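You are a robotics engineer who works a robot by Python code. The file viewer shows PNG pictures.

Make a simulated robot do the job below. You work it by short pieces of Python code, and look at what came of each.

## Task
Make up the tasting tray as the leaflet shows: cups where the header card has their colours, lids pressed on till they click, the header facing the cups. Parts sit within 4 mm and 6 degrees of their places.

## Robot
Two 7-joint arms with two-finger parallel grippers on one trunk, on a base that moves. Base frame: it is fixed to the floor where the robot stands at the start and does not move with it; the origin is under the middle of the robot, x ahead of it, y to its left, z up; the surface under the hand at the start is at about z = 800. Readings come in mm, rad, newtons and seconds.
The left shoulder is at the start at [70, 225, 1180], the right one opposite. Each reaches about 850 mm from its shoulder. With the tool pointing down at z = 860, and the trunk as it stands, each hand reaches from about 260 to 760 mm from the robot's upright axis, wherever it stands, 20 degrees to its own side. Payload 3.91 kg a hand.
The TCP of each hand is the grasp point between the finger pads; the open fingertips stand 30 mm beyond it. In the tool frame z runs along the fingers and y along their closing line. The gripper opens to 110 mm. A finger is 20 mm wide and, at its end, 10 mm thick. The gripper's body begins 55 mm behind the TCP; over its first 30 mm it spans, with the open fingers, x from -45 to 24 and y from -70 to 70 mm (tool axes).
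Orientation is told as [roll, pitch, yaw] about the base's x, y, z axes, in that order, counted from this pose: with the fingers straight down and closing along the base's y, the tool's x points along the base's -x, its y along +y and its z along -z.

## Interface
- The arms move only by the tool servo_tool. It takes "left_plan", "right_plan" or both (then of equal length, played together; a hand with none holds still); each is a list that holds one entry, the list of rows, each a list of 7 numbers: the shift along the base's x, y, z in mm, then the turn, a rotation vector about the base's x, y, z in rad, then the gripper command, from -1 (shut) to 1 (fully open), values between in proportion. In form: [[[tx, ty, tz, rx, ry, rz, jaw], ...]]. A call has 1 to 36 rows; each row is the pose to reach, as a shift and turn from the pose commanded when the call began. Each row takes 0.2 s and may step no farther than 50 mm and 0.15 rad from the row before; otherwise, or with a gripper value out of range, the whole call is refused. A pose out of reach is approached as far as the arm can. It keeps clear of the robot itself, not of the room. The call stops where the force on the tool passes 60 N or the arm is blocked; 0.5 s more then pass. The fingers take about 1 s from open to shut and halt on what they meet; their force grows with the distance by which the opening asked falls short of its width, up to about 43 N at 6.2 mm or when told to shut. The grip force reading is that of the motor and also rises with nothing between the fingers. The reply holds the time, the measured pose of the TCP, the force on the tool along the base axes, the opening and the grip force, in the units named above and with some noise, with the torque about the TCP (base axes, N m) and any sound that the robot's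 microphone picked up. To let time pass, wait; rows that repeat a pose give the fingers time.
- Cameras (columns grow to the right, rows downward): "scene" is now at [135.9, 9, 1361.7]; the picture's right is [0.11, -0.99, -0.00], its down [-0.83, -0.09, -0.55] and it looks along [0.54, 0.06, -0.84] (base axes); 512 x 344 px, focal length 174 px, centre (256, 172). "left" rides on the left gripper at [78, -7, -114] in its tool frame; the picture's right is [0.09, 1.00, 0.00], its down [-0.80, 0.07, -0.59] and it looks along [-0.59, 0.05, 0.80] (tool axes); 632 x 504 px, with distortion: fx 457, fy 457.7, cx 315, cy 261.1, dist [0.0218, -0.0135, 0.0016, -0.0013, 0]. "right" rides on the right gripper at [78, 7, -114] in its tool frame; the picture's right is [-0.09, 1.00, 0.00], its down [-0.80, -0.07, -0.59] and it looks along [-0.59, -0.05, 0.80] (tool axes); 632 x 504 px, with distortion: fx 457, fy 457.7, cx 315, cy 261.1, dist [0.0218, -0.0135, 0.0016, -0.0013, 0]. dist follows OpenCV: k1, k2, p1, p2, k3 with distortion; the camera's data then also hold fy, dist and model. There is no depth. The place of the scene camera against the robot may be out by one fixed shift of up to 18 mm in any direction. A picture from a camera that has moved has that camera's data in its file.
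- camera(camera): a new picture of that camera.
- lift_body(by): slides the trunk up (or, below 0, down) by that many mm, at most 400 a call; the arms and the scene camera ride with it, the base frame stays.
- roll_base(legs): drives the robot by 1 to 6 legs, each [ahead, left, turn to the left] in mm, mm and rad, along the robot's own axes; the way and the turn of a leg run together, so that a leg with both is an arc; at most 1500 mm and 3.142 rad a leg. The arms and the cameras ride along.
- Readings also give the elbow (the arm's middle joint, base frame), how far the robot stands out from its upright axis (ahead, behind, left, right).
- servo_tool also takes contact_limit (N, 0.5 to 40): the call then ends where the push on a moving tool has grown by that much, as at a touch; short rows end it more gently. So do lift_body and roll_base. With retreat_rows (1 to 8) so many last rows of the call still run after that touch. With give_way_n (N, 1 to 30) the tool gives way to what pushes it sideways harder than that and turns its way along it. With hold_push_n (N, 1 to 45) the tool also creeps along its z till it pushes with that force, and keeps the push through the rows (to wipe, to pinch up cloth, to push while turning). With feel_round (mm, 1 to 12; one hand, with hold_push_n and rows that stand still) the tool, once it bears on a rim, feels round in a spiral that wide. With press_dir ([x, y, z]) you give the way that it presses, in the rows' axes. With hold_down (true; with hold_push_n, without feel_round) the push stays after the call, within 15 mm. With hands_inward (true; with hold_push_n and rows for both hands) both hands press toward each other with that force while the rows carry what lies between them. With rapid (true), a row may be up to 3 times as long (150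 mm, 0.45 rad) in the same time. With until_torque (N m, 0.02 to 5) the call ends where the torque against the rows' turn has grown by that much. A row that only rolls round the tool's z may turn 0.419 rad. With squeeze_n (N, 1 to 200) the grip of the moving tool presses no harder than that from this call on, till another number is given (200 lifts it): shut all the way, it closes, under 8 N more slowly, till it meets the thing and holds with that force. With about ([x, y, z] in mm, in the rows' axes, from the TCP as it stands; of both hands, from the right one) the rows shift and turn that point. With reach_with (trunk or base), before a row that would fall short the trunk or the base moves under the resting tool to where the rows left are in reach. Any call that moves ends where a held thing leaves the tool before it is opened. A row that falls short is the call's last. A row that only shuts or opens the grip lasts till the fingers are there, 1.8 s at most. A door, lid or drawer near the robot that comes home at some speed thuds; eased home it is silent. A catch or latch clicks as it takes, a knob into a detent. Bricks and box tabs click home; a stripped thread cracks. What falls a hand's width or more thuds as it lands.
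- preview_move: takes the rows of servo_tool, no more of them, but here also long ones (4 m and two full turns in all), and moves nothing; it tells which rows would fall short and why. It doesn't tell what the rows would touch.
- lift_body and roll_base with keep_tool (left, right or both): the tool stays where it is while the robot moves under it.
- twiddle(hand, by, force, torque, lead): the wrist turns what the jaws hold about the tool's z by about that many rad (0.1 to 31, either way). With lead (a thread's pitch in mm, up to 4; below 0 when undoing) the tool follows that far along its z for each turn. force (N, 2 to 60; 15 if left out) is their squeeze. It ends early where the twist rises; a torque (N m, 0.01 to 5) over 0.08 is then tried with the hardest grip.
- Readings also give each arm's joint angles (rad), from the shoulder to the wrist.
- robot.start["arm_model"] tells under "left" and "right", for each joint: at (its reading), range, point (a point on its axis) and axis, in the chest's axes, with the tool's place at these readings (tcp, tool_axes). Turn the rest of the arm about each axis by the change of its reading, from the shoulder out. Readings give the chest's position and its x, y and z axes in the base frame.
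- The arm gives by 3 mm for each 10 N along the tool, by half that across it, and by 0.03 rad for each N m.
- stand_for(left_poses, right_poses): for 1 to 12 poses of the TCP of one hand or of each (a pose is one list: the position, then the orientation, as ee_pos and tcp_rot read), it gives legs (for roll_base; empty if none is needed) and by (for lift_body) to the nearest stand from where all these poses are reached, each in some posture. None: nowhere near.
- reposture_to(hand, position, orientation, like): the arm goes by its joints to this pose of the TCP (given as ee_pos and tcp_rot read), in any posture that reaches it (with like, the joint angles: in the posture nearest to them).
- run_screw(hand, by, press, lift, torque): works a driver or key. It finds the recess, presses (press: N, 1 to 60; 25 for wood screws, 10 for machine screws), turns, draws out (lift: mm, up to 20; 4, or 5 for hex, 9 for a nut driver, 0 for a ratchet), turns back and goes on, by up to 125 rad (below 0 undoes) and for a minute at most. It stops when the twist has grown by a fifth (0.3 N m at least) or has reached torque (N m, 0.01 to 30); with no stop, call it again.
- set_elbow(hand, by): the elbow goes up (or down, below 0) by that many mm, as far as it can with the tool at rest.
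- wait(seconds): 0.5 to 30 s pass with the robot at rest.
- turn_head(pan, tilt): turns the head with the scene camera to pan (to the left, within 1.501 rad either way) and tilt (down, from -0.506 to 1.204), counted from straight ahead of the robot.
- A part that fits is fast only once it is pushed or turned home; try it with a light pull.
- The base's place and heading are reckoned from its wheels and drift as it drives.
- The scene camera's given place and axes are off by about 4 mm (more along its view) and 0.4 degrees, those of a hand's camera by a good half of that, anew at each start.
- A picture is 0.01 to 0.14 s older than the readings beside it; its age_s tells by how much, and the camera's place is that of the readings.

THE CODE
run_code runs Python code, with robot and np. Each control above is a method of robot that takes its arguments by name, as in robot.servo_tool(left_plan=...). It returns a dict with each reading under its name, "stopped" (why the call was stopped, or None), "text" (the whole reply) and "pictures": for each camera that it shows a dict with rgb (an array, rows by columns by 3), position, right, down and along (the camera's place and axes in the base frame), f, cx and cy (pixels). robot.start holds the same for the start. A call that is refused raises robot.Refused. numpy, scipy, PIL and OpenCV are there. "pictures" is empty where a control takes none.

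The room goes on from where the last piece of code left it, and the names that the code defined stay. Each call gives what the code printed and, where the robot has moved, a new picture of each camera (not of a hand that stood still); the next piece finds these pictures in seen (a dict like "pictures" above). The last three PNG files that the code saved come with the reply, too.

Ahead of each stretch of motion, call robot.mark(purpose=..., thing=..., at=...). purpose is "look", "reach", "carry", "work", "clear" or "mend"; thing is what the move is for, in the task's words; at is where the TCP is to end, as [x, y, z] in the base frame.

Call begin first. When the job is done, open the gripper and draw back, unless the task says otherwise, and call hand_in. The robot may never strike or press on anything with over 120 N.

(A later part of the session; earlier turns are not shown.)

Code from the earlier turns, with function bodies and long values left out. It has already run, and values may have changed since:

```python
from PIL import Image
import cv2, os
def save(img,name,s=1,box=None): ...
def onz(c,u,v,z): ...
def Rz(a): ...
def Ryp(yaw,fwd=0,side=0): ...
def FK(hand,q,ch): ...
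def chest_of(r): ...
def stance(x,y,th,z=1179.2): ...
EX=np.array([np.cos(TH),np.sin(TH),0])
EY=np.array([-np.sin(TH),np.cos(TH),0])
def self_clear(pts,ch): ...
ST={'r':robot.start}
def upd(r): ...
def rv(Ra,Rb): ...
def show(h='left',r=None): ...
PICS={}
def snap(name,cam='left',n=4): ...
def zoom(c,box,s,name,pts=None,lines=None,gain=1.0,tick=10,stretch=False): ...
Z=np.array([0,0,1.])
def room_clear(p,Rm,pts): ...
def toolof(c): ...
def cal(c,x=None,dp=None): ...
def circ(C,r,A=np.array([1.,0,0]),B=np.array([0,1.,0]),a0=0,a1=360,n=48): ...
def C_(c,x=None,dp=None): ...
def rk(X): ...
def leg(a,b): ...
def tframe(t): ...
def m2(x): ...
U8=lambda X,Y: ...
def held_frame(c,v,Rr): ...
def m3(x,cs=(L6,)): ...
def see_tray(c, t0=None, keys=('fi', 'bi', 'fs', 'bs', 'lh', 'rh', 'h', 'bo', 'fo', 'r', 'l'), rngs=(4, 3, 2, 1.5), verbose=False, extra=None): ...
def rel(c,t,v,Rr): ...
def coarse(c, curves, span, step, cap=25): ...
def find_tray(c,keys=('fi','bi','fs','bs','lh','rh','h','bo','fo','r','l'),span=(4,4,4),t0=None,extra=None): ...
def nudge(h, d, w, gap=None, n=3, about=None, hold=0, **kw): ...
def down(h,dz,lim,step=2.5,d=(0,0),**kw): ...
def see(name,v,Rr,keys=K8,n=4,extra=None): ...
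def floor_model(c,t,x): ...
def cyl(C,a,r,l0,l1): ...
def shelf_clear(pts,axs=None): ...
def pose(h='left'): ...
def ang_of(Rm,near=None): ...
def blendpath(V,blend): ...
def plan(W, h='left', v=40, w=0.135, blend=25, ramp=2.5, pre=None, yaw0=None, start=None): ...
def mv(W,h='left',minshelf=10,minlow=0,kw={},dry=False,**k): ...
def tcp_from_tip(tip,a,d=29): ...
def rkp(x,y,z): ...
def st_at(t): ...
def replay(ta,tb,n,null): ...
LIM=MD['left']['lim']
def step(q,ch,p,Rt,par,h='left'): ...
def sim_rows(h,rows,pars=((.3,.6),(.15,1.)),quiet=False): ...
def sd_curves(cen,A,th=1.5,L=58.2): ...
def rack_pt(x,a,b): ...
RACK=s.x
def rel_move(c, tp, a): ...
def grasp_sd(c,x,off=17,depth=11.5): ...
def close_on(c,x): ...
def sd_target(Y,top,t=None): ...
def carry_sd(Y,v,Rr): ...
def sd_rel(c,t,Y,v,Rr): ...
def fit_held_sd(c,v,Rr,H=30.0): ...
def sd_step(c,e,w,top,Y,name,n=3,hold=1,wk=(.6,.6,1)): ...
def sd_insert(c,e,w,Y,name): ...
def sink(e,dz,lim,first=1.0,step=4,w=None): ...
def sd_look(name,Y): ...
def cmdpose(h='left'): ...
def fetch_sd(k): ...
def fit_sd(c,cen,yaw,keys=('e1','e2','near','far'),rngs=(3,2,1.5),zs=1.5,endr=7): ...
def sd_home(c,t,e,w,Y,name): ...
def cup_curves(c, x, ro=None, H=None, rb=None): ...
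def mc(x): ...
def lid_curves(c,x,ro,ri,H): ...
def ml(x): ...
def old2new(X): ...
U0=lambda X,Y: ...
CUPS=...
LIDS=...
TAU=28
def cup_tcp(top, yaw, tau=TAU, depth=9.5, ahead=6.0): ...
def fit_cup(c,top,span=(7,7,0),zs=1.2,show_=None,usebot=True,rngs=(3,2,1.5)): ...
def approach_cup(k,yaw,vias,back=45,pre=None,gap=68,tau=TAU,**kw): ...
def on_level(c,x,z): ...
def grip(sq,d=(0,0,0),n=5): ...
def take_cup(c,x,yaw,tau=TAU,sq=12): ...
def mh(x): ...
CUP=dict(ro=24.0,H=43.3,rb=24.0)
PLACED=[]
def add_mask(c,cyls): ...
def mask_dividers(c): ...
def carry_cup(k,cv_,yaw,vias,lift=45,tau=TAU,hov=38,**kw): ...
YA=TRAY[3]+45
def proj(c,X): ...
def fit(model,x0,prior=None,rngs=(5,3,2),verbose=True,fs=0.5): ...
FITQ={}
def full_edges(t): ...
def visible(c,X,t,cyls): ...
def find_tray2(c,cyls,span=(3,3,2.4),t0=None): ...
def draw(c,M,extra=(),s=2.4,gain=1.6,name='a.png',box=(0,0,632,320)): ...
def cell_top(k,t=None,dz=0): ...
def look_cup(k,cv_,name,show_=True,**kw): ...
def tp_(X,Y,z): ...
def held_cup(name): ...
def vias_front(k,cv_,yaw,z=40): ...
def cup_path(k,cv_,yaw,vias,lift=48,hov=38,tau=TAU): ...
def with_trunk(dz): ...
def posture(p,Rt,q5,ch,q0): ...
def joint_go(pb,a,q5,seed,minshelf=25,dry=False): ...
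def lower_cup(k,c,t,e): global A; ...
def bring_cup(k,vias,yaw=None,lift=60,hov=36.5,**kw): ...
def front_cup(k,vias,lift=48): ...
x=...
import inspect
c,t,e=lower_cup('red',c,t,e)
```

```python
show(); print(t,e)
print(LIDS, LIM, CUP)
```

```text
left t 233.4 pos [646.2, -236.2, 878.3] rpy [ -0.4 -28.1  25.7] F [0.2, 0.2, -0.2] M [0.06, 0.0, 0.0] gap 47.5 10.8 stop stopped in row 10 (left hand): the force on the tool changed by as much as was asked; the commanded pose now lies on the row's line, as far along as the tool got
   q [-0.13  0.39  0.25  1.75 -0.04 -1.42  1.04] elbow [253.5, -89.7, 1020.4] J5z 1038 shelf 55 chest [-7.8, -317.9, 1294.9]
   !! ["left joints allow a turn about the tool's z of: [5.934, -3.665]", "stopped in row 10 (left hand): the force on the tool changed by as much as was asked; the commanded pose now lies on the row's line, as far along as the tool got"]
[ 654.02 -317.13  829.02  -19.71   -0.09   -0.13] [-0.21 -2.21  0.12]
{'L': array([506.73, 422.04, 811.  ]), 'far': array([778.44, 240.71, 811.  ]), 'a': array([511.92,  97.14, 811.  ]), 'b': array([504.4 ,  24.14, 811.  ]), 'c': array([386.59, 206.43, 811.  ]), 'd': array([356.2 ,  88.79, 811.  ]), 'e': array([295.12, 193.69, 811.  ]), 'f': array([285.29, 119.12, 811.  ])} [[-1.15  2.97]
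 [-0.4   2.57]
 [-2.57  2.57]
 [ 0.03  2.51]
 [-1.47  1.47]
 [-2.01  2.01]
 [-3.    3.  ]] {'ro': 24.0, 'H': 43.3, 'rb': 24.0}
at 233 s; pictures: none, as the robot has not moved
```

```python
PLACED.append('red')
def lid_tcp(top,yaw,tau,depth=7.3,ahead=None):
    if ahead is None: ahead=float(np.interp(tau,[0,12,20,28,36],[10,9,7.5,6,4.5]))
    return cup_tcp(top,yaw,tau,depth,ahead)
def simpath(q,ch,W,par,p0,a0,stepmm=45):
    V=[np.r_[p0,a0[0],a0[1],(list(a0)+[0])[2]]]+[np.r_[p,a[0],a[1],(list(a)+[0])[2]] for p,a in W]; out=[]
    for u,v in zip(V[:-1],V[1:]):
        n=int(max(1,np.ceil(np.linalg.norm(v[:3]-u[:3])/stepmm),np.ceil(np.abs(v[3:]-u[3:]).max()/8)))
        for s in np.linspace(0,1,n+1)[1:]:
            x=u+(v-u)*s; q,ep,er=step(q,ch,x[:3],Ryp(*x[3:]),par); p,Rm,pts,_=FK('left',q,ch)
            out.append([ep+300*er,*room_clear(p,Rm,pts),pts[3][2],self_clear(pts,ch)])
    out=np.array(out); o=out.min(0); o[0]=out[:,0].max(); return q,o
ch=chest_of(ST['r']); q0=np.array(ST['r']['left_joint angles']); p0,_=pose()
import time; t0=time.time()
for tau in (14,20):
  for par in ((.3,.6),(.15,1.)):
    q=q0; p=p0; a=(25.7,28); print('tau',tau,par)
    for l,k in zip('bacedf',['black','orange','white','purple','green','blue']):
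        yl=45
        g=lid_tcp(LIDS[l],yl,tau); h=lid_tcp(cell_top(k,dz=2),YA,tau)
        W=[(np.r_[p[:2],898],a),(np.r_[g[:2],880],(yl,tau)),(g,(yl,tau)),(np.r_[g[:2],880],(yl,tau)),(h+Z*16,(YA,tau)),(h,(YA,tau))]
        q,o=simpath(q,ch,W,par,p,a); p=h; a=(YA,tau); print(l,k,o.round(0),q.round(2))
print(time.time()-t0)
```

```text
tau 14 (0.3, 0.6)
b black [  0.  18. 451. 803. 995.  12.] [ 0.32  0.23  0.04  1.41 -0.11 -1.62  1.16]
a orange [  0.  18. 377. 803. 995.  32.] [ 0.27  0.25  0.17  1.44 -0.08 -1.61  1.02]
c white [  0.  18. 284. 803. 995. -13.] [ 0.25  0.27  0.28  1.44 -0.03 -1.59  0.85]
e purple [  0.  18. 307. 803. 997. -54.] [ 0.25  0.28  0.38  1.41  0.15 -1.56  0.58]
d green [  0.  18. 404. 803. 998. -55.] [ 0.19  0.29 -0.16  1.59  0.66 -1.69  0.62]
f blue [  0.  19. 382. 803. 998. -55.] [ 0.13  0.29 -0.02  1.61  0.71 -1.67  0.44]
tau 14 (0.15, 1.0)
b black [  0.  18. 451. 803. 995.  12.] [ 0.32  0.23  0.04  1.41 -0.1  -1.62  1.15]
a orange [  0.  18. 377. 803. 995.  32.] [ 0.27  0.25  0.15  1.44 -0.01 -1.61  0.96]
c white [  0.  18. 284. 803. 995. -12.] [ 0.25  0.26  0.23  1.43  0.26 -1.59  0.62]
e purple [  0.  18. 307. 803. 996. -46.] [ 0.28  0.27  0.32  1.38  0.51 -1.55  0.28]
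d green [   0.   18.  404.  803. 1001.  -55.] [ 0.17  0.27 -0.12  1.61  0.5  -1.69  0.74]
f blue [  0.  19. 382. 803. 998. -55.] [ 0.12  0.27  0.02  1.63  0.56 -1.66  0.56]
tau 20 (0.3, 0.6)
b black [   0.   24.  458.  803. 1000.    3.] [ 0.29  0.31 -0.07  1.45 -0.14 -1.59  1.29]
a orange [  0.  24. 384. 803. 995.  27.] [ 0.23  0.33  0.08  1.48 -0.21 -1.56  1.23]
c white [  0.  24. 291. 803. 996. -24.] [ 0.19  0.35  0.23  1.48 -0.35 -1.52  1.23]
e purple [  0.  24. 314. 803. 998. -55.] [ 0.17  0.36  0.37  1.46 -0.38 -1.49  1.13]
d green [   0.   24.  411.  803. 1000.  -55.] [ 0.15  0.27  0.06  1.63 -0.65 -1.65  1.72]
f blue [  0.  27. 389. 803. 999. -55.] [ 0.11  0.28  0.22  1.65 -0.78 -1.61  1.7 ]
tau 20 (0.15, 1.0)
b black [   0.   24.  458.  803. 1000.    3.] [ 0.29  0.31 -0.07  1.45 -0.16 -1.59  1.31]
a orange [  0.  24. 384. 803. 995.  27.] [ 0.23  0.33  0.09  1.48 -0.28 -1.56  1.29]
c white [  0.  24. 291. 803. 996. -21.] [ 0.18  0.34  0.21  1.49 -0.2  -1.53  1.1 ]
e purple [   0.   24.  314.  803. 1001.  -55.] [ 0.16  0.33  0.33  1.47 -0.06 -1.49  0.85]
d green [   0.   24.  411.  803. 1002.  -55.] [ 0.13  0.29  0.01  1.65 -0.44 -1.64  1.56]
f blue [   0.   27.  389.  803. 1001.  -55.] [ 0.07  0.29  0.17  1.68 -0.5  -1.61  1.48]
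1.3063263893127441
at 233 s; pictures: none, as the robot has not moved
```

```python
print(ST['r']['text'])
def reachq(p,a,ch,q5=0.):
    Rt=Ryp(*a); best=None
    for seed in ([0.2,0.3,0.2,1.5,0,-1.5,1.0],[0.6,0.9,0.5,1.0,0,-1.5,0.]):
        q,ep=posture(p,Rt,q5,ch,seed)
        if best is None or ep<best[1]-.01: best=(q,ep)
        if ep<.5: break
    q,ep=best; pp,Rm,pts,_=FK('left',q,ch); er=np.linalg.norm(rv(Rm,Rt))
    return q,ep+300*er,room_clear(pp,Rm,pts),self_clear(pts,ch),pts
for dz in (0,-60,-115):
    ch2=(ch[0]+Z*dz,ch[1])
    for l,yl in (('L',62),('far',42)):
        for tau in (20,28,35):
            q,ep,rc,sc_,pts=reachq(lid_tcp(LIDS[l],yl,tau),(yl,tau),ch2); print(dz,l,tau,'err %.0f'%ep,np.round(rc),'self %.0f'%sc_,q.round(2),'elbow',pts[3].round())
```

```text
time: 233.4
left_ee_pos: [646.2, -236.2, 878.3]
left_tcp_rot: [-0.007, -0.49, 0.448]
left_force: [0.2, 0.2, -0.2]
left_moment: [0.06, 0.0, 0.0]
left_finger_gap: 47.5
left_grip_force: 10.8
left_joint angles: [-0.131, 0.391, 0.253, 1.747, -0.042, -1.424, 1.044]
left_elbow: [253.5, -89.7, 1020.4]
right_ee_pos: [169.4, -717.8, 1156.4]
right_tcp_rot: [-0.001, 0.004, -0.716]
right_force: [0.4, -0.7, -0.4]
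right_moment: [-0.02, -0.02, -0.06]
right_finger_gap: 110.1
right_grip_force: 0.0
right_joint angles: [2.283, 0.82, -1.957, 2.115, -1.464, 0.482, 2.798]
right_elbow: [-112.5, -798.0, 1430.5]
left joints allow a turn about the tool's z of: [5.934, -3.665]
trunk travel left (down, up): [-790.0, 150.0]
robot x, y, heading: [-14.4, -310.5, -0.712]
stands out: [496.0, 265.0, 523.0, 504.0]
chest position: [-7.8, -317.9, 1294.9]
chest axes: [[0.7565, -0.6539, -0.0031], [0.6539, 0.7565, -0.0005], [0.0027, -0.0016, 1.0]]
head pan, tilt: [0.749, 0.799]
stopped in row 10 (left hand): the force on the tool changed by as much as was asked; the commanded pose now lies on the row's line, as far along as the tool got
0 L 20 err 31 [175. 100. 806.] self 193 [-0.41  1.07  2.04  0.03  0.   -0.8  -0.02] elbow [ 322.   54. 1181.]
0 L 28 err 0 [198.  86. 803.] self 180 [-0.32  0.92  1.97  0.29 -0.   -0.75 -0.02] elbow [ 307.   37. 1138.]
0 L 35 err 0 [207.  86. 803.] self 160 [-0.22  0.74  1.9   0.56 -0.   -0.72 -0.02] elbow [ 292.    7. 1093.]
0 far 20 err 96 [ 43. 212. 816.] self 196 [ 0.34  1.1   1.11  0.03 -0.   -0.8   0.15] elbow [ 405.  -13. 1186.]
0 far 28 err 57 [ 54. 219. 813.] self 191 [ 0.36  1.05  1.05  0.07 -0.   -0.66  0.19] elbow [ 407.  -24. 1173.]
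0 far 35 err 36 [ 66. 217. 809.] self 190 [ 0.38  1.04  0.97  0.03 -0.   -0.51  0.24] elbow [ 410.  -29. 1171.]
-60 L 20 err 0 [184.  79. 803.] self 185 [-0.36  0.98  2.    0.38 -0.   -1.05 -0.01] elbow [ 311.   46. 1095.]
-60 L 28 err 0 [198.  86. 803.] self 166 [-0.24  0.79  1.91  0.69 -0.   -1.02 -0.02] elbow [ 296.   15. 1044.]
-60 L 35 err 0 [207.  86. 803.] self 152 [-0.19  0.68  1.88  0.84 -0.   -0.93 -0.02] elbow [ 286.   -6. 1019.]
-60 far 20 err 61 [ 54. 208. 807.] self 199 [ 0.44  1.15  1.03  0.07 -0.   -0.9   0.15] elbow [ 414.  -14. 1143.]
-60 far 28 err 21 [ 64. 216. 805.] self 196 [ 0.47  1.11  0.96  0.09 -0.   -0.76  0.17] elbow [ 418.  -23. 1135.]
-60 far 35 err 0 [ 86. 217. 803.] self 184 [ 0.32  0.96  1.04  0.35 -0.   -0.74  0.21] elbow [ 401.  -36. 1089.]
-115 L 20 err 0 [184.  79. 803.] self 180 [-0.32  0.92  1.97  0.64 -0.   -1.25 -0.01] elbow [ 307.   37. 1023.]
-115 L 28 err 0 [198.  86. 803.] self 164 [-0.23  0.78  1.91  0.87 -0.   -1.18 -0.02] elbow [295.  13. 986.]
-115 L 35 err 0 [207.  86. 803.] self 152 [-0.19  0.68  1.88  1.   -0.   -1.09 -0.02] elbow [286.  -6. 963.]
-115 far 20 err 41 [ 70. 205. 801.] self 198 [ 0.45  1.14  1.03  0.23 -0.   -1.07  0.14] elbow [ 415.  -16. 1085.]
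-115 far 28 err 0 [ 83. 217. 803.] self 191 [ 0.4   1.04  1.03  0.38 -0.   -0.98  0.16] elbow [ 411.  -29. 1059.]
-115 far 35 err 0 [103. 217. 803.] self 177 [ 0.25  0.89  1.12  0.65 -0.   -0.96  0.19] elbow [ 387.  -39. 1013.]
at 233 s; pictures: none, as the robot has not moved
```

```python
HE=rack_pt(RACK,55,-55.4); print(HE)
def hdr_tcp(edge,yaw,zc=880,inside=22,lean=45):
    # edge: right edge of the card; pad's lowest corner at height zc, 'inside' mm in from the edge
    Rm=Ryp(yaw-90,-lean); Y=Rz(np.radians(yaw))[:,1]; corner=np.r_[edge[:2],zc]+Y*inside
    return corner-Rm@[-10,0,29]
hp=hdr_tcp(HE,-6.06,872); ht=hdr_tcp(tp_(66.2,-80,0),-19.7,875); print(hp,ht)
res=[]; t0=time.time()
for xp in (35,-10):
 for yp in (-440,-390,-340,-290):
  for th in (-30,-18,-6,8):
   for z in (1200,1294):
    b=EX*xp+EY*yp; c2=stance(b[0],b[1],th,z); S=FK('left',q0,c2)[2][1]; o=[]
    for p_,a_ in [(lid_tcp(LIDS['f'],40,20),(40,20)),(lid_tcp(LIDS['d'],35,20),(35,20)),(lid_tcp(cell_top('black',dz=2),YA,20),(YA,20)),(hp,(-96,-45)),(ht+Z*22,(-109.7,-45))]:
        q,ep,rc,sc_,pts=reachq(p_,a_,c2); o.append((ep,sc_,q[3],q[5]))
    o=np.array(o); res.append((xp,yp,th,z,*S[:2],*o[:,0],*o[:2,1],o[0,2],o[3,2],o[4,3]))
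res=np.array(res); print(time.time()-t0)
np.set_printoptions(linewidth=200)
ok=(res[:,6:9].max(1)<1)&(res[:,11:13].min(1)>10)
print(res[ok].round(1))
```

```text
[673.09 264.3  837.07]
[674.   272.82 899.58] [ 691.73 -406.61  902.58]
16.60462212562561
[[  35.  -440.   -30.  1200.   157.1 -283.9    0.     0.     0.    22.8    6.5   58.8   47.1    1.9    0.2   -2. ]
 [  35.  -440.   -30.  1294.   157.1 -283.9    0.     0.     0.    61.4    0.    52.5   39.2    1.7    0.2   -1.8]
 [  35.  -440.   -18.  1200.   120.6 -251.1    0.     0.     0.    42.     0.    31.4   24.6    2.     0.3   -1.9]
 [  35.  -440.     8.  1200.    23.4 -209.8    0.     0.     0.   107.3   73.8   13.6   32.5    2.     0.1   -1.6]
 [ -10.  -440.   -30.  1200.   112.4 -278.6    0.     0.     0.    69.1    0.    55.6   50.5    1.9    0.2   -1.9]
 [ -10.  -440.   -30.  1294.   112.4 -278.6    0.     0.     0.   128.8    0.    48.    41.4    1.7    0.2   -1.7]
 [ -10.  -440.   -18.  1200.    75.9 -245.8    0.     0.     0.    91.3    0.    33.7   36.8    2.     0.1   -1.7]
 [ -10.  -440.   -18.  1294.    75.9 -245.8    0.     0.     0.   133.3   22.4   19.8   24.1    1.8    0.3   -1.4]
 [ -10.  -440.    -6.  1200.    33.4 -221.2    0.     0.     0.   119.    48.7   23.4   37.2    2.     0.    -1.6]
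 [ -10.  -390.   -30.  1200.   118.3 -228.9    0.     0.     0.    22.6    0.    24.5   15.9    2.1    0.1   -1.9]]
at 233 s; pictures: none, as the robot has not moved
```

```python
TL=20.
LIDS['a']=np.array([513.9,96.7,810.3])
for k_ in LIDS: LIDS[k_][2]=810.3
def lid_tcp(top,yaw,tau=TL,depth=7.6,ahead=5.0): return cup_tcp(top,yaw,tau,depth,ahead)
def approach_lid(l,yaw,vias,back=42,pre=None,gap=68,tau=TL,lift=22,**kw):
    g=lid_tcp(LIDS[l],yaw,tau); a=(yaw,tau); pp=g-Ryp(*a)[:,2]*back; p,Rm=cmdpose()
    W=[(p+Z*lift,None)]+vias+[(pp,a,gap)]
    if not kw.get('dry'): robot.mark(purpose="reach", thing="lid", at=[float(x) for x in g])
    r=mv(W,pre=pre,blend=[10]+[90]*len(vias),start=(p,Rm),**kw)
    if r: return snap('prelid_'+l,'left',6)
robot.mark(purpose="clear", thing="red cup", at=[646,-236,905])
c=approach_lid('a',35,[(np.array([585,-120,912]),(28,24),60)],pre=[53,53],lift=27)
if c is not None:
    uv=proj(cal(c),LIDS['a'])[0]; print(uv); zoom(c,(uv[0]-130,uv[1]-100,uv[0]+130,uv[1]+100),4,'a.png',tick=20,stretch=[3,99.5])
```

```text
sim: err 0.0 shelf 31 wall 384 lowest 841 elbowz 993 self 13 q [ 0.03 -0.06  1.6   1.85 -0.57 -1.43  0.3 ] rows 15
left t 237.3 pos [494.9, 85.3, 872.6] rpy [  0.  -19.9  34.7] F [-0.7, -0.2, -0.4] M [-0.03, 0.0, 0.02] gap 67.4 0.0 stop None
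   q [ 0.04 -0.08  1.59  1.86 -0.43 -1.44  0.15] elbow [193.0, -202.0, 995.7] J5z 1035 shelf 161 chest [-9.5, -316.7, 1294.3]
   !! ["left joints allow a turn about the tool's z of: [4.887, -6.109]"]
[314.23 155.02]
at 237 s; pictures: scene, left, a.png
```

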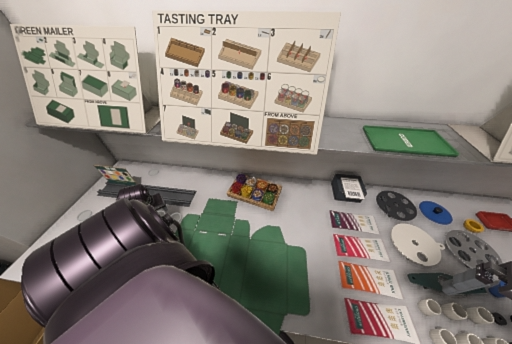

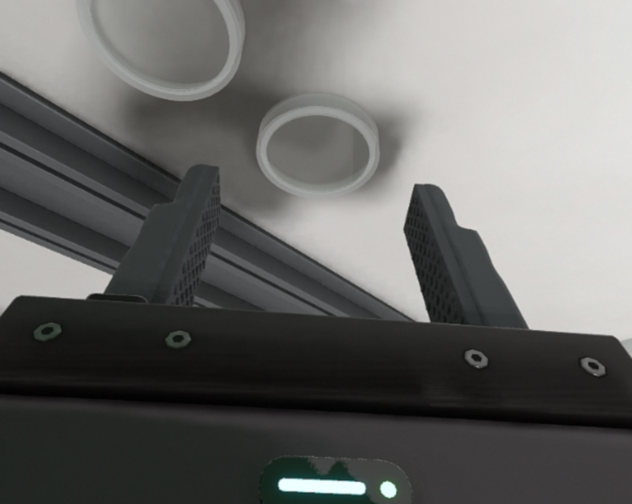

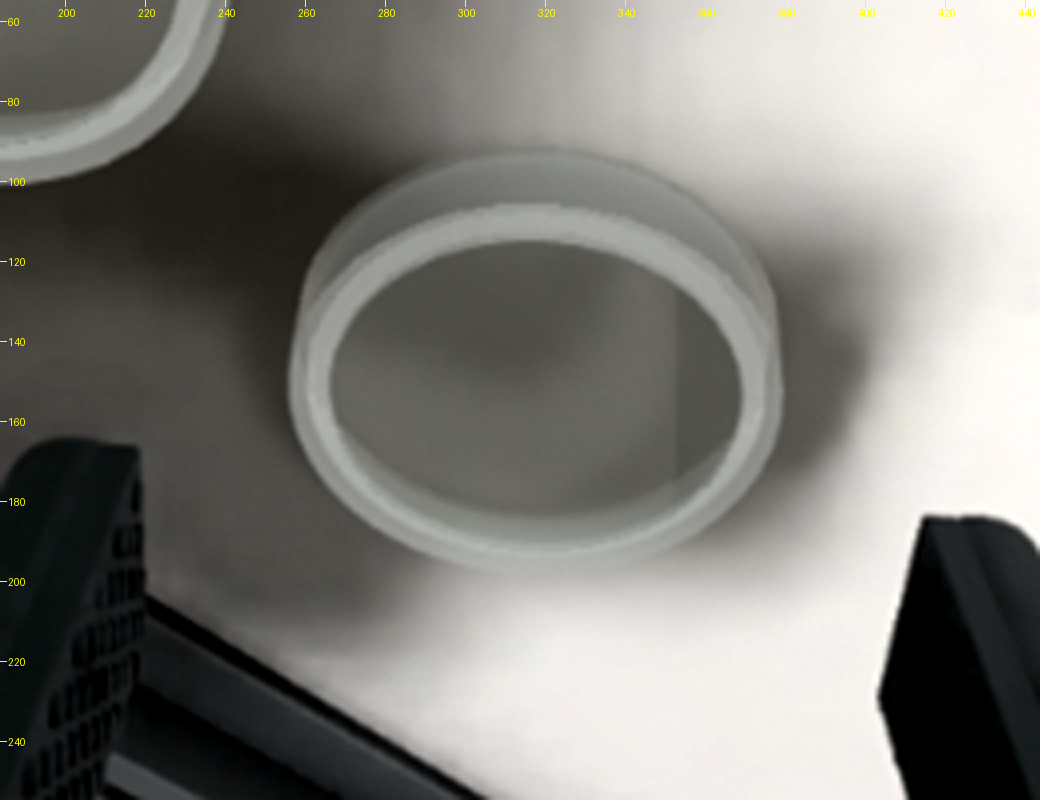

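```python
x0=LIDS['a'].copy()
x0=x0+coarse(c,lid_curves(cal(c),x0,26.2,22,9),(7,7,0),(.6,.6,1),cap=8)[1:]
m=lambda x:[(C_(c),X,dict(thr=1.5)) for X in lid_curves(cal(c),x[:3],*x[3:6])]
x=fit(m,np.r_[x0,26.2,22,9],prior=lambda x:[(x[2]-x[5]-801.3)/.2],rngs=(2.5,2,1.5)); print(x,FITQ)
uv=proj(cal(c),x[:3])[0]; zoom(c,(uv[0]-90,uv[1]-80,uv[0]+90,uv[1]+60),6,'a.png',tick=20,stretch=[3,99.5],lines=[proj(a,X) for a,X,_ in m(x)])
xb0=LIDS['b'].copy(); xb0=xb0+coarse(c,lid_curves(cal(c),xb0,*x[3:6]),(10,10,0),(.6,.6,1),cap=8)[1:]; print('b',xb0)
cs=snap('sc_after_cups','scene',6); zoom(cs,(215,160,295,220),12,'b.png',gain=1.4)
```

```text
n [30, 22, 19, 24] 
rms [0.17 0.18 0.38 0.6 ]
[513.72  98.36 810.57  26.6   21.73   9.27] {'n': 95, 'med': 0.19388370530751536}
b [505.8   23.14 810.3 ]
at 237 s; pictures: a.png, b.png
```

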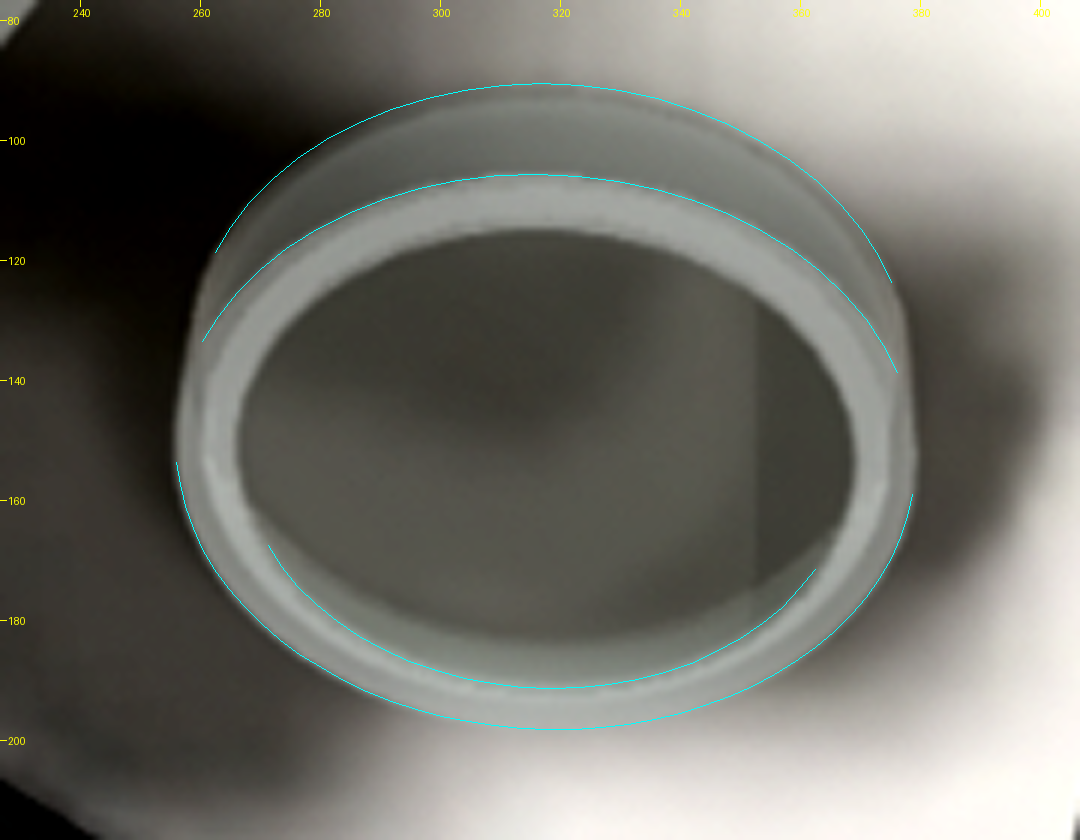

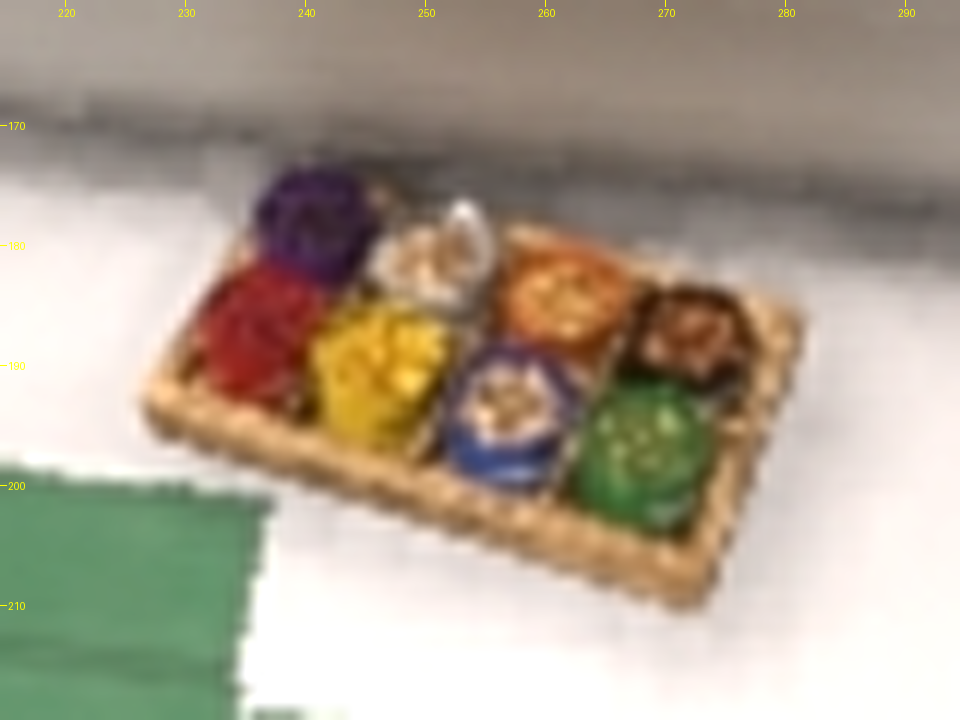

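```python
LD=dict(ro=26.5,ri=21.75,H=9.1)
def lidc(c,x): return lid_curves(cal(c),x,LD['ro'],LD['ri'],LD['H'])
def fit_lid(c,x0,span=(9,9,0),zs=.7,show_=None,rngs=(2.5,2,1.5)):
    x0=np.array(x0,float)
    if max(span)>0: x0=x0+coarse(c,lidc(c,x0),span,(.6,.6,1),cap=8)[1:]
    m=lambda x:[(C_(c),X,dict(thr=1.5)) for X in lidc(c,x)]
    x=fit(m,x0,prior=lambda x:[(x[2]-x0[2])/zs],rngs=rngs,verbose=False); p,Rm=toolof(c)
    if show_:
        uv=proj(cal(c),x)[0]; zoom(c,(uv[0]-130,uv[1]-110,uv[0]+130,uv[1]+90),show_,'a.png',tick=20,stretch=[3,99.5],lines=[proj(a,X) for a,X,_ in m(x)])
    print('   lid',x,'in tool',Rm.T@(x-p),FITQ); return x
def take_lid(c,x,yaw,tau=TL,sq=24,**k):
    g,a=rel_move(c,lid_tcp([x[0],x[1],810.4],yaw,tau,**k),(yaw,tau))
    r=mv([(g-Ryp(*a)[:,2]*20,a),(g,a,62)],v=12,blend=10,kw=dict(contact_limit=4))
    if r: return grip(sq,d=(0,0,1.2 if r['stopped'] else 0),n=2)
x=fit_lid(c,x[:3],span=(0,0,0))
take_lid(c,x,35)
c=snap('heldlid_a','left',6); p,Rm=toolof(c); xh=fit_lid(c,x,span=(2.4,2.4,0),show_=4)
```

```text
lid [513.33  98.06 811.03] in tool [-0.3   1.17 66.24] {'n': 95, 'med': 0.21743104984732659}
sim: err 0.0 shelf 157 wall 373 lowest 801 elbowz 994 self 27 q [-0.06 -0.02  1.52  1.7  -0.48 -1.31  0.3 ] rows 7
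left t 240.1 pos [510.7, 97.0, 831.7] rpy [  0.1 -19.7  35.2] F [-0.2, -0.4, -1.1] M [0.0, -0.03, -0.01] gap 64.4 0.0 stop None
   q [-0.04 -0.02  1.51  1.7  -0.41 -1.31  0.24] elbow [188.7, -171.2, 996.5] J5z 1004 shelf 170 chest [-9.4, -316.5, 1294.4]
   !! ["left joints allow a turn about the tool's z of: [4.887, -6.109]"]
left t 241.3 pos [510.7, 96.9, 831.7] rpy [  0.2 -19.7  35.2] F [0.7, 0.6, 1.5] M [-0.01, -0.02, 0.0] gap 51.9 21.3 stop None
   q [-0.05 -0.02  1.51  1.7  -0.41 -1.31  0.24] elbow [188.7, -171.2, 996.5] J5z 1004 shelf 170 chest [-9.5, -316.6, 1294.4]
   !! ["left joints allow a turn about the tool's z of: [4.887, -6.109]"]
   lid [513.87  97.93 810.59] in tool [ 3.61  0.1  21.63] {'n': 79, 'med': 0.2098276788601668}
at 241 s; pictures: scene, left, a.png
```

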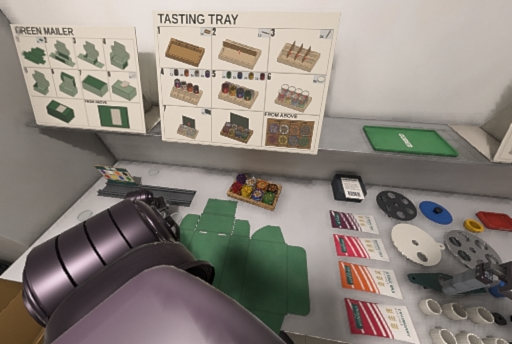

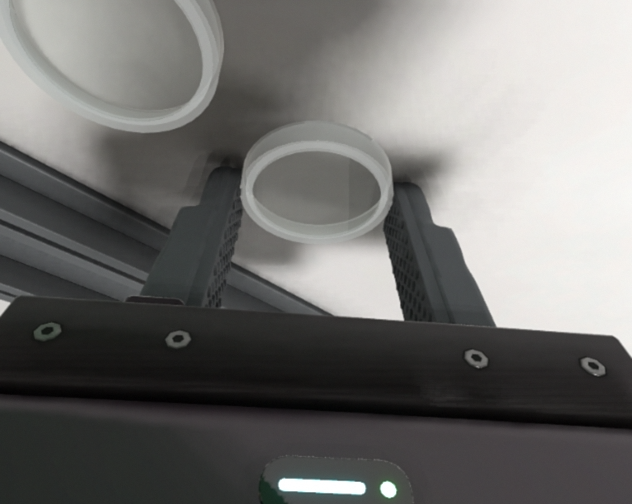

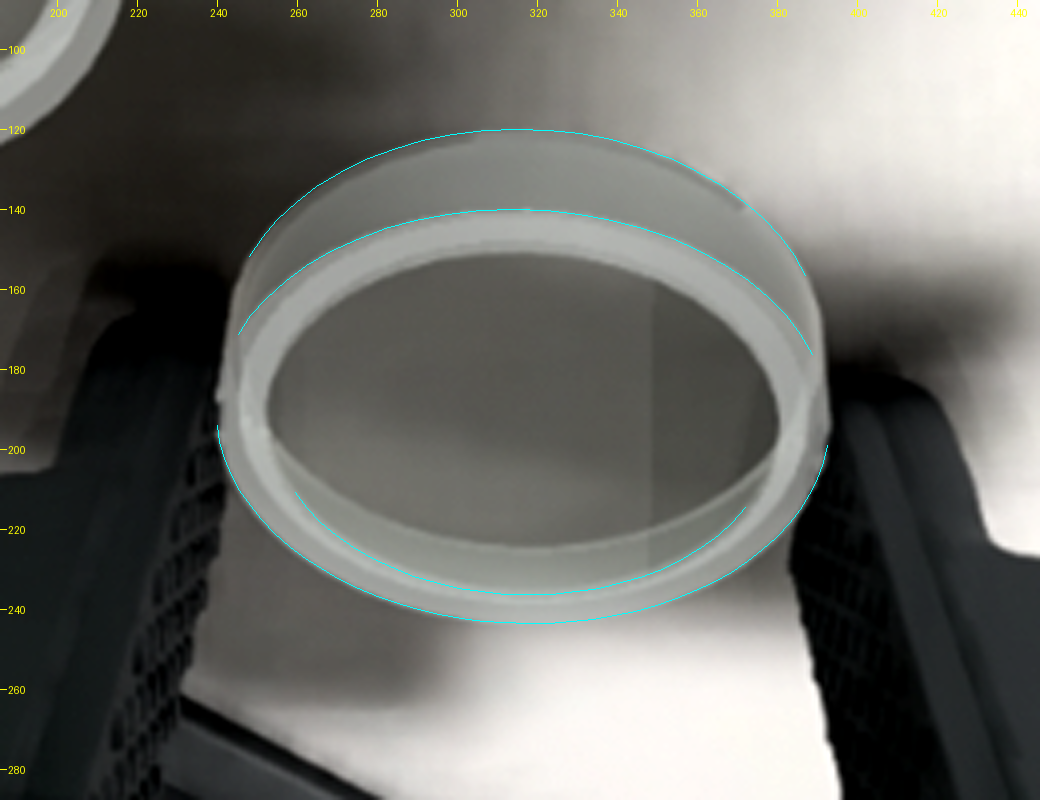

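```python
LV=Rm.T@(xh-p); LN=Rm.T@Z; print(LV,LN)
LIDS['b']=np.r_[fit_lid(c,xb0,span=(3,3,0))[:2],810.3]
b0=np.array([-14.4,-310.5])
for d_,th in (((-45,-95),-40.8),((-60,-110),-40.8),((-80,-100),-40.8),((-40,-120),-32),((-30,-130),-30),((-70,-130),-36)):
    b=b0+d_; c2=stance(b[0],b[1],th,1294.4); S=FK('left',q0,c2)[2][1]; o=[]
    for l,yl in (('b',30),('d',40),('f',45),('e',50),('c',50)):
        g=lid_tcp(LIDS[l],yl); 
        q,ep,rc,sc_,pts=reachq(g-Ryp(yl,TL)[:,2]*42,(yl,TL),c2); o+= [ep,sc_]
    for k in ('green','black','white'):
        q,ep,rc,sc_,pts=reachq(lid_tcp(cell_top(k,dz=18),YA),(YA,TL),c2); o+=[ep,rc[0]]
    print(d_,th,"x'%.0f"%(np.r_[b,0]@EX),S.round(),np.round(o))
```

```text
[ 3.61  0.1  21.63] [-0.34  0.   -0.94]
   lid [505.34  23.32 810.77] in tool [ 50.6  -55.84   4.19] {'n': 52, 'med': 0.14311072142033554}
(-45, -95) -40.8 x'-11 [ 141. -284. 1295.] [ 0. 50.  0. 39.  0. 51.  0. 81.  0. 97.  0. 31.  0. 24.  0. 24.]
(-60, -110) -40.8 x'-24 [ 126. -299. 1295.] [  0.  63.   0.  49.   0.  57.   0.  89.   0. 107.   0.  31.   0.  24.   0.  24.]
(-80, -100) -40.8 x'-45 [ 106. -289. 1295.] [  0.  67.   0.  46.   0.  52.   0.  85.   0. 107.   0.  31.   0.  24.   0.  24.]
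(-40, -120) -32 x'-3 [ 125. -280. 1295.] [ 0. 52.  0. 34.  0. 42.  0. 78.  0. 98.  0. 31.  0. 24.  0. 24.]
(-30, -130) -30 x'8 [ 130. -283. 1295.] [ 0. 51.  0. 34.  0. 43.  0. 79.  0. 98.  0. 31.  0. 24.  0. 24.]
(-70, -130) -36 x'-32 [ 106. -302. 1295.] [  0.  71.   0.  52.   0.  57.   0.  92.   0. 114.   0.  31.   0.  24.   0.  24.]
at 241 s; pictures: none, as the robot has not moved
```

```python
cr=snap('right_floor','right',2); save(cr['rgb'],'a.png'); print(cr['position'],cr['along'])
print([k for k in PICS if PICS[k].get('cam')=='scene'])
print([ (k,np.round(PICS[k]['along'],2),np.round(PICS[k]['position'])) for k in PICS if PICS[k].get('cam')=='scene'])
```

```text
[ 114.9 -663.  1269.5] [ 0.41 -0.43 -0.81]
['S3', 'S4', 'S5', 'S6', 'sc_after_cups']
[('S3', array([ 0.53, -0.5 , -0.69]), array([ 126.,  -66., 1453.])), ('S4', array([ 0.06, -0.49, -0.87]), array([  65.,  -76., 1427.])), ('S5', array([ 0.69,  0.03, -0.72]), array([ 124., -348., 1448.])), ('S6', array([ 0.69,  0.03, -0.72]), array([ 124., -348., 1493.])), ('sc_after_cups', array([ 0.7 ,  0.03, -0.72]), array([ 122., -346., 1494.]))]
at 241 s; pictures: a.png
```

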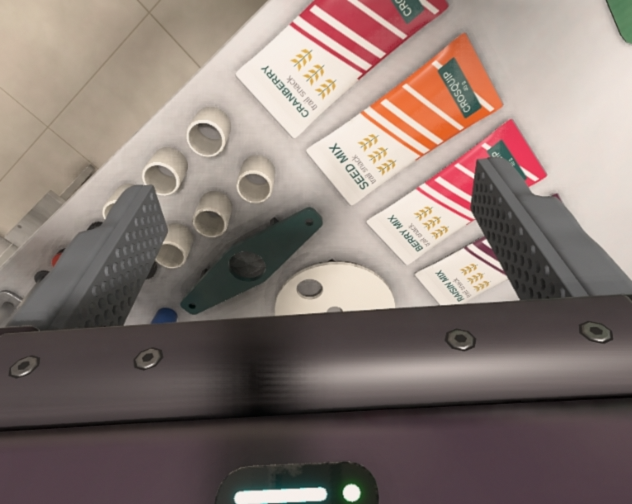

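```python
cat_=np.hstack([PICS['S3']['rgb'],PICS['S4']['rgb']]); Image.fromarray(np.clip(cat_,0,255).astype(np.uint8)).resize((1536,516)).save('a.png')
for u,v in ((100,165),(60,60),(200,20)): print(onz(cr,(u,v),0))
```

```text
Traceback (most recent call last):
  File "code106", line 2, in <module>
    for u,v in ((100,165),(60,60),(200,20)): print(onz(cr,(u,v),0))
                                                   ~~~^^^^^^^^^^^^
TypeError: onz() missing 1 required positional argument: 'z'
at 241 s; pictures: a.png
```

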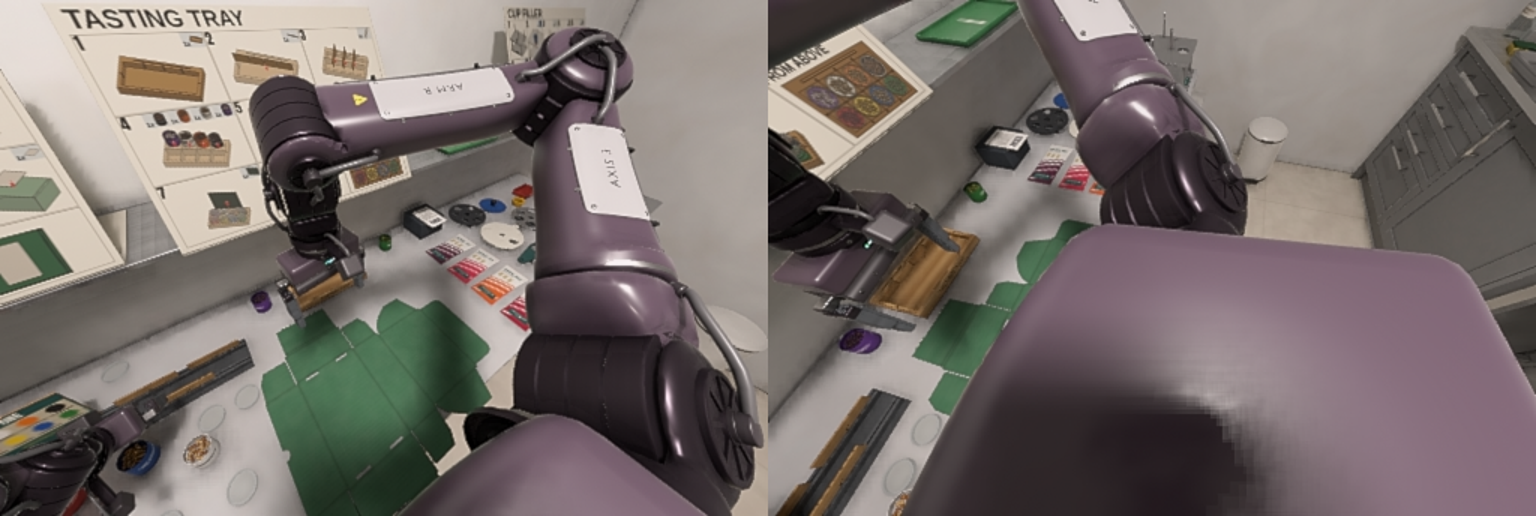

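```python
def lid_hover(k,lv,hov=13,yaw=None,tau=TL):
    return cell_top(k,dz=hov+LD['H'])-Ryp(YA if yaw is None else yaw,tau)@lv
tp=lid_hover('green',LV); print(tp,YA)
robot.mark(purpose="carry", thing="lid for the green cup", at=[float(x) for x in tp-Z*20])
p,_=pose()
r=mv([(p+Z*35,None),(np.array([570,0,898]),(32,TL))],blend=25)
if r:
    a_=np.array(ST['r']['robot x, y, heading'],float); b_=a_+[-45,-95,0]; l_=leg(a_,b_); print(l_)
    r=upd(robot.roll_base(legs=[l_])); show(); print(r['robot x, y, heading'])
    if not r['stopped']:
        r=mv([(tp+[-22,10,2],(YA,TL)),(tp,(YA,TL))],blend=20)
        c=snap('hovlid_green','left',6)
```

```text
[ 597.21 -385.88  899.66] 25.18
sim: err 0.0 shelf 64 wall 372 lowest 806 elbowz 994 self 38 q [-0.04  0.01  1.23  1.87 -0.44 -1.51  0.5 ] rows 7
left t 243.2 pos [568.9, 0.6, 899.9] rpy [ -0.1 -20.2  31.7] F [-0.6, -0.2, -0.1] M [0.01, 0.03, -0.01] gap 51.9 21.6 stop None
   q [-0.04 -0.01  1.22  1.89 -0.33 -1.51  0.39] elbow [193.0, -176.7, 994.7] J5z 1058 shelf 66 chest [-9.2, -316.8, 1294.4]
   !! ["left joints allow a turn about the tool's z of: [4.363, -4.189]"]
[28.000621892304956, -101.32109935074813, 0.0]
left t 244.9 pos [521.8, -95.5, 899.5] rpy [ -0.1 -20.2  31.7] F [0.1, -0.4, -0.1] M [0.02, -0.01, 0.01] gap 51.9 21.4 stop None
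   q [-0.04 -0.01  1.21  1.89 -0.33 -1.51  0.39] elbow [148.1, -273.1, 993.7] J5z 1060 shelf 93 chest [-56.7, -413.7, 1296.0]
[-60.3, -408.2, -0.71]
sim: err 0.0 shelf 29 wall 567 lowest 868 elbowz 994 self 39 q [ 0.05  0.29  0.26  1.7  -0.1  -1.6   1.  ] rows 11
left t 247.6 pos [598.3, -383.3, 899.1] rpy [  0.  -20.1  25.1] F [0.7, 0.6, 0.9] M [0.02, -0.03, -0.01] gap 51.9 20.8 stop None
   q [ 0.04  0.29  0.25  1.71 -0.06 -1.6   0.96] elbow [225.3, -236.7, 1012.1] J5z 1062 shelf 29 chest [-55.2, -412.8, 1295.5]
   !! ["left joints allow a turn about the tool's z of: [5.061, -3.142]"]
at 248 s; pictures: scene, right, left
```

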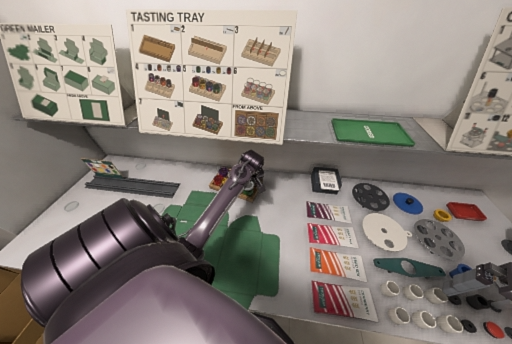

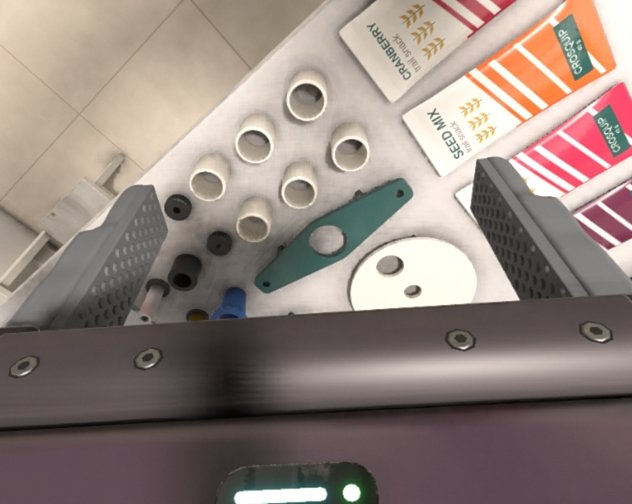

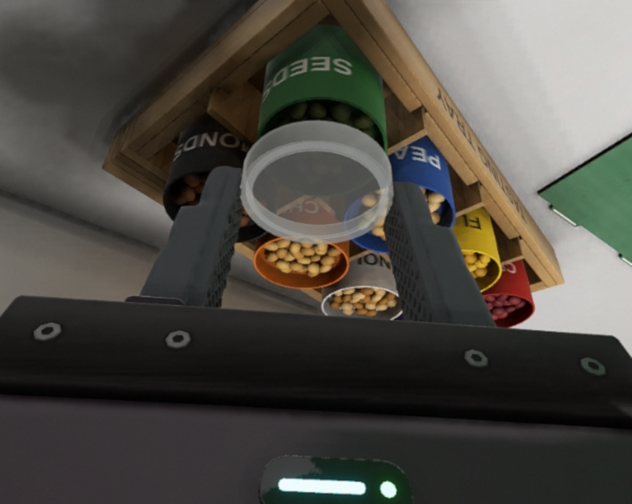

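```python
p,Rm=toolof(c); xl=fit_lid(c,p+Rm@LV,span=(0,0,0),zs=.3)
cyl=[(cell_top(j),26,47) for j in PLACED]+[(xl,28,10)]
t,m=find_tray2(c,cyl,span=(6,6,2.4)); print(t,FITQ)
top=cell_top('green',t)
far,bot,sides=cup_curves(cal(c),top)
draw(c,m(t),[circ(top,24),circ(top,23)]+sides,s=2.2)
zoom(c,(225,20,410,250),5,'b.png',tick=20,gain=2.2)
```

```text
lid [ 602.18 -381.27  878.18] in tool [ 3.85  0.1  21.12] {'n': 86, 'med': 0.1925953589467877}
[ 653.76 -315.37  831.05  -20.05   -0.43    0.12] {'n': 90, 'med': 0.26239966929676795}
at 248 s; pictures: a.png, b.png
```

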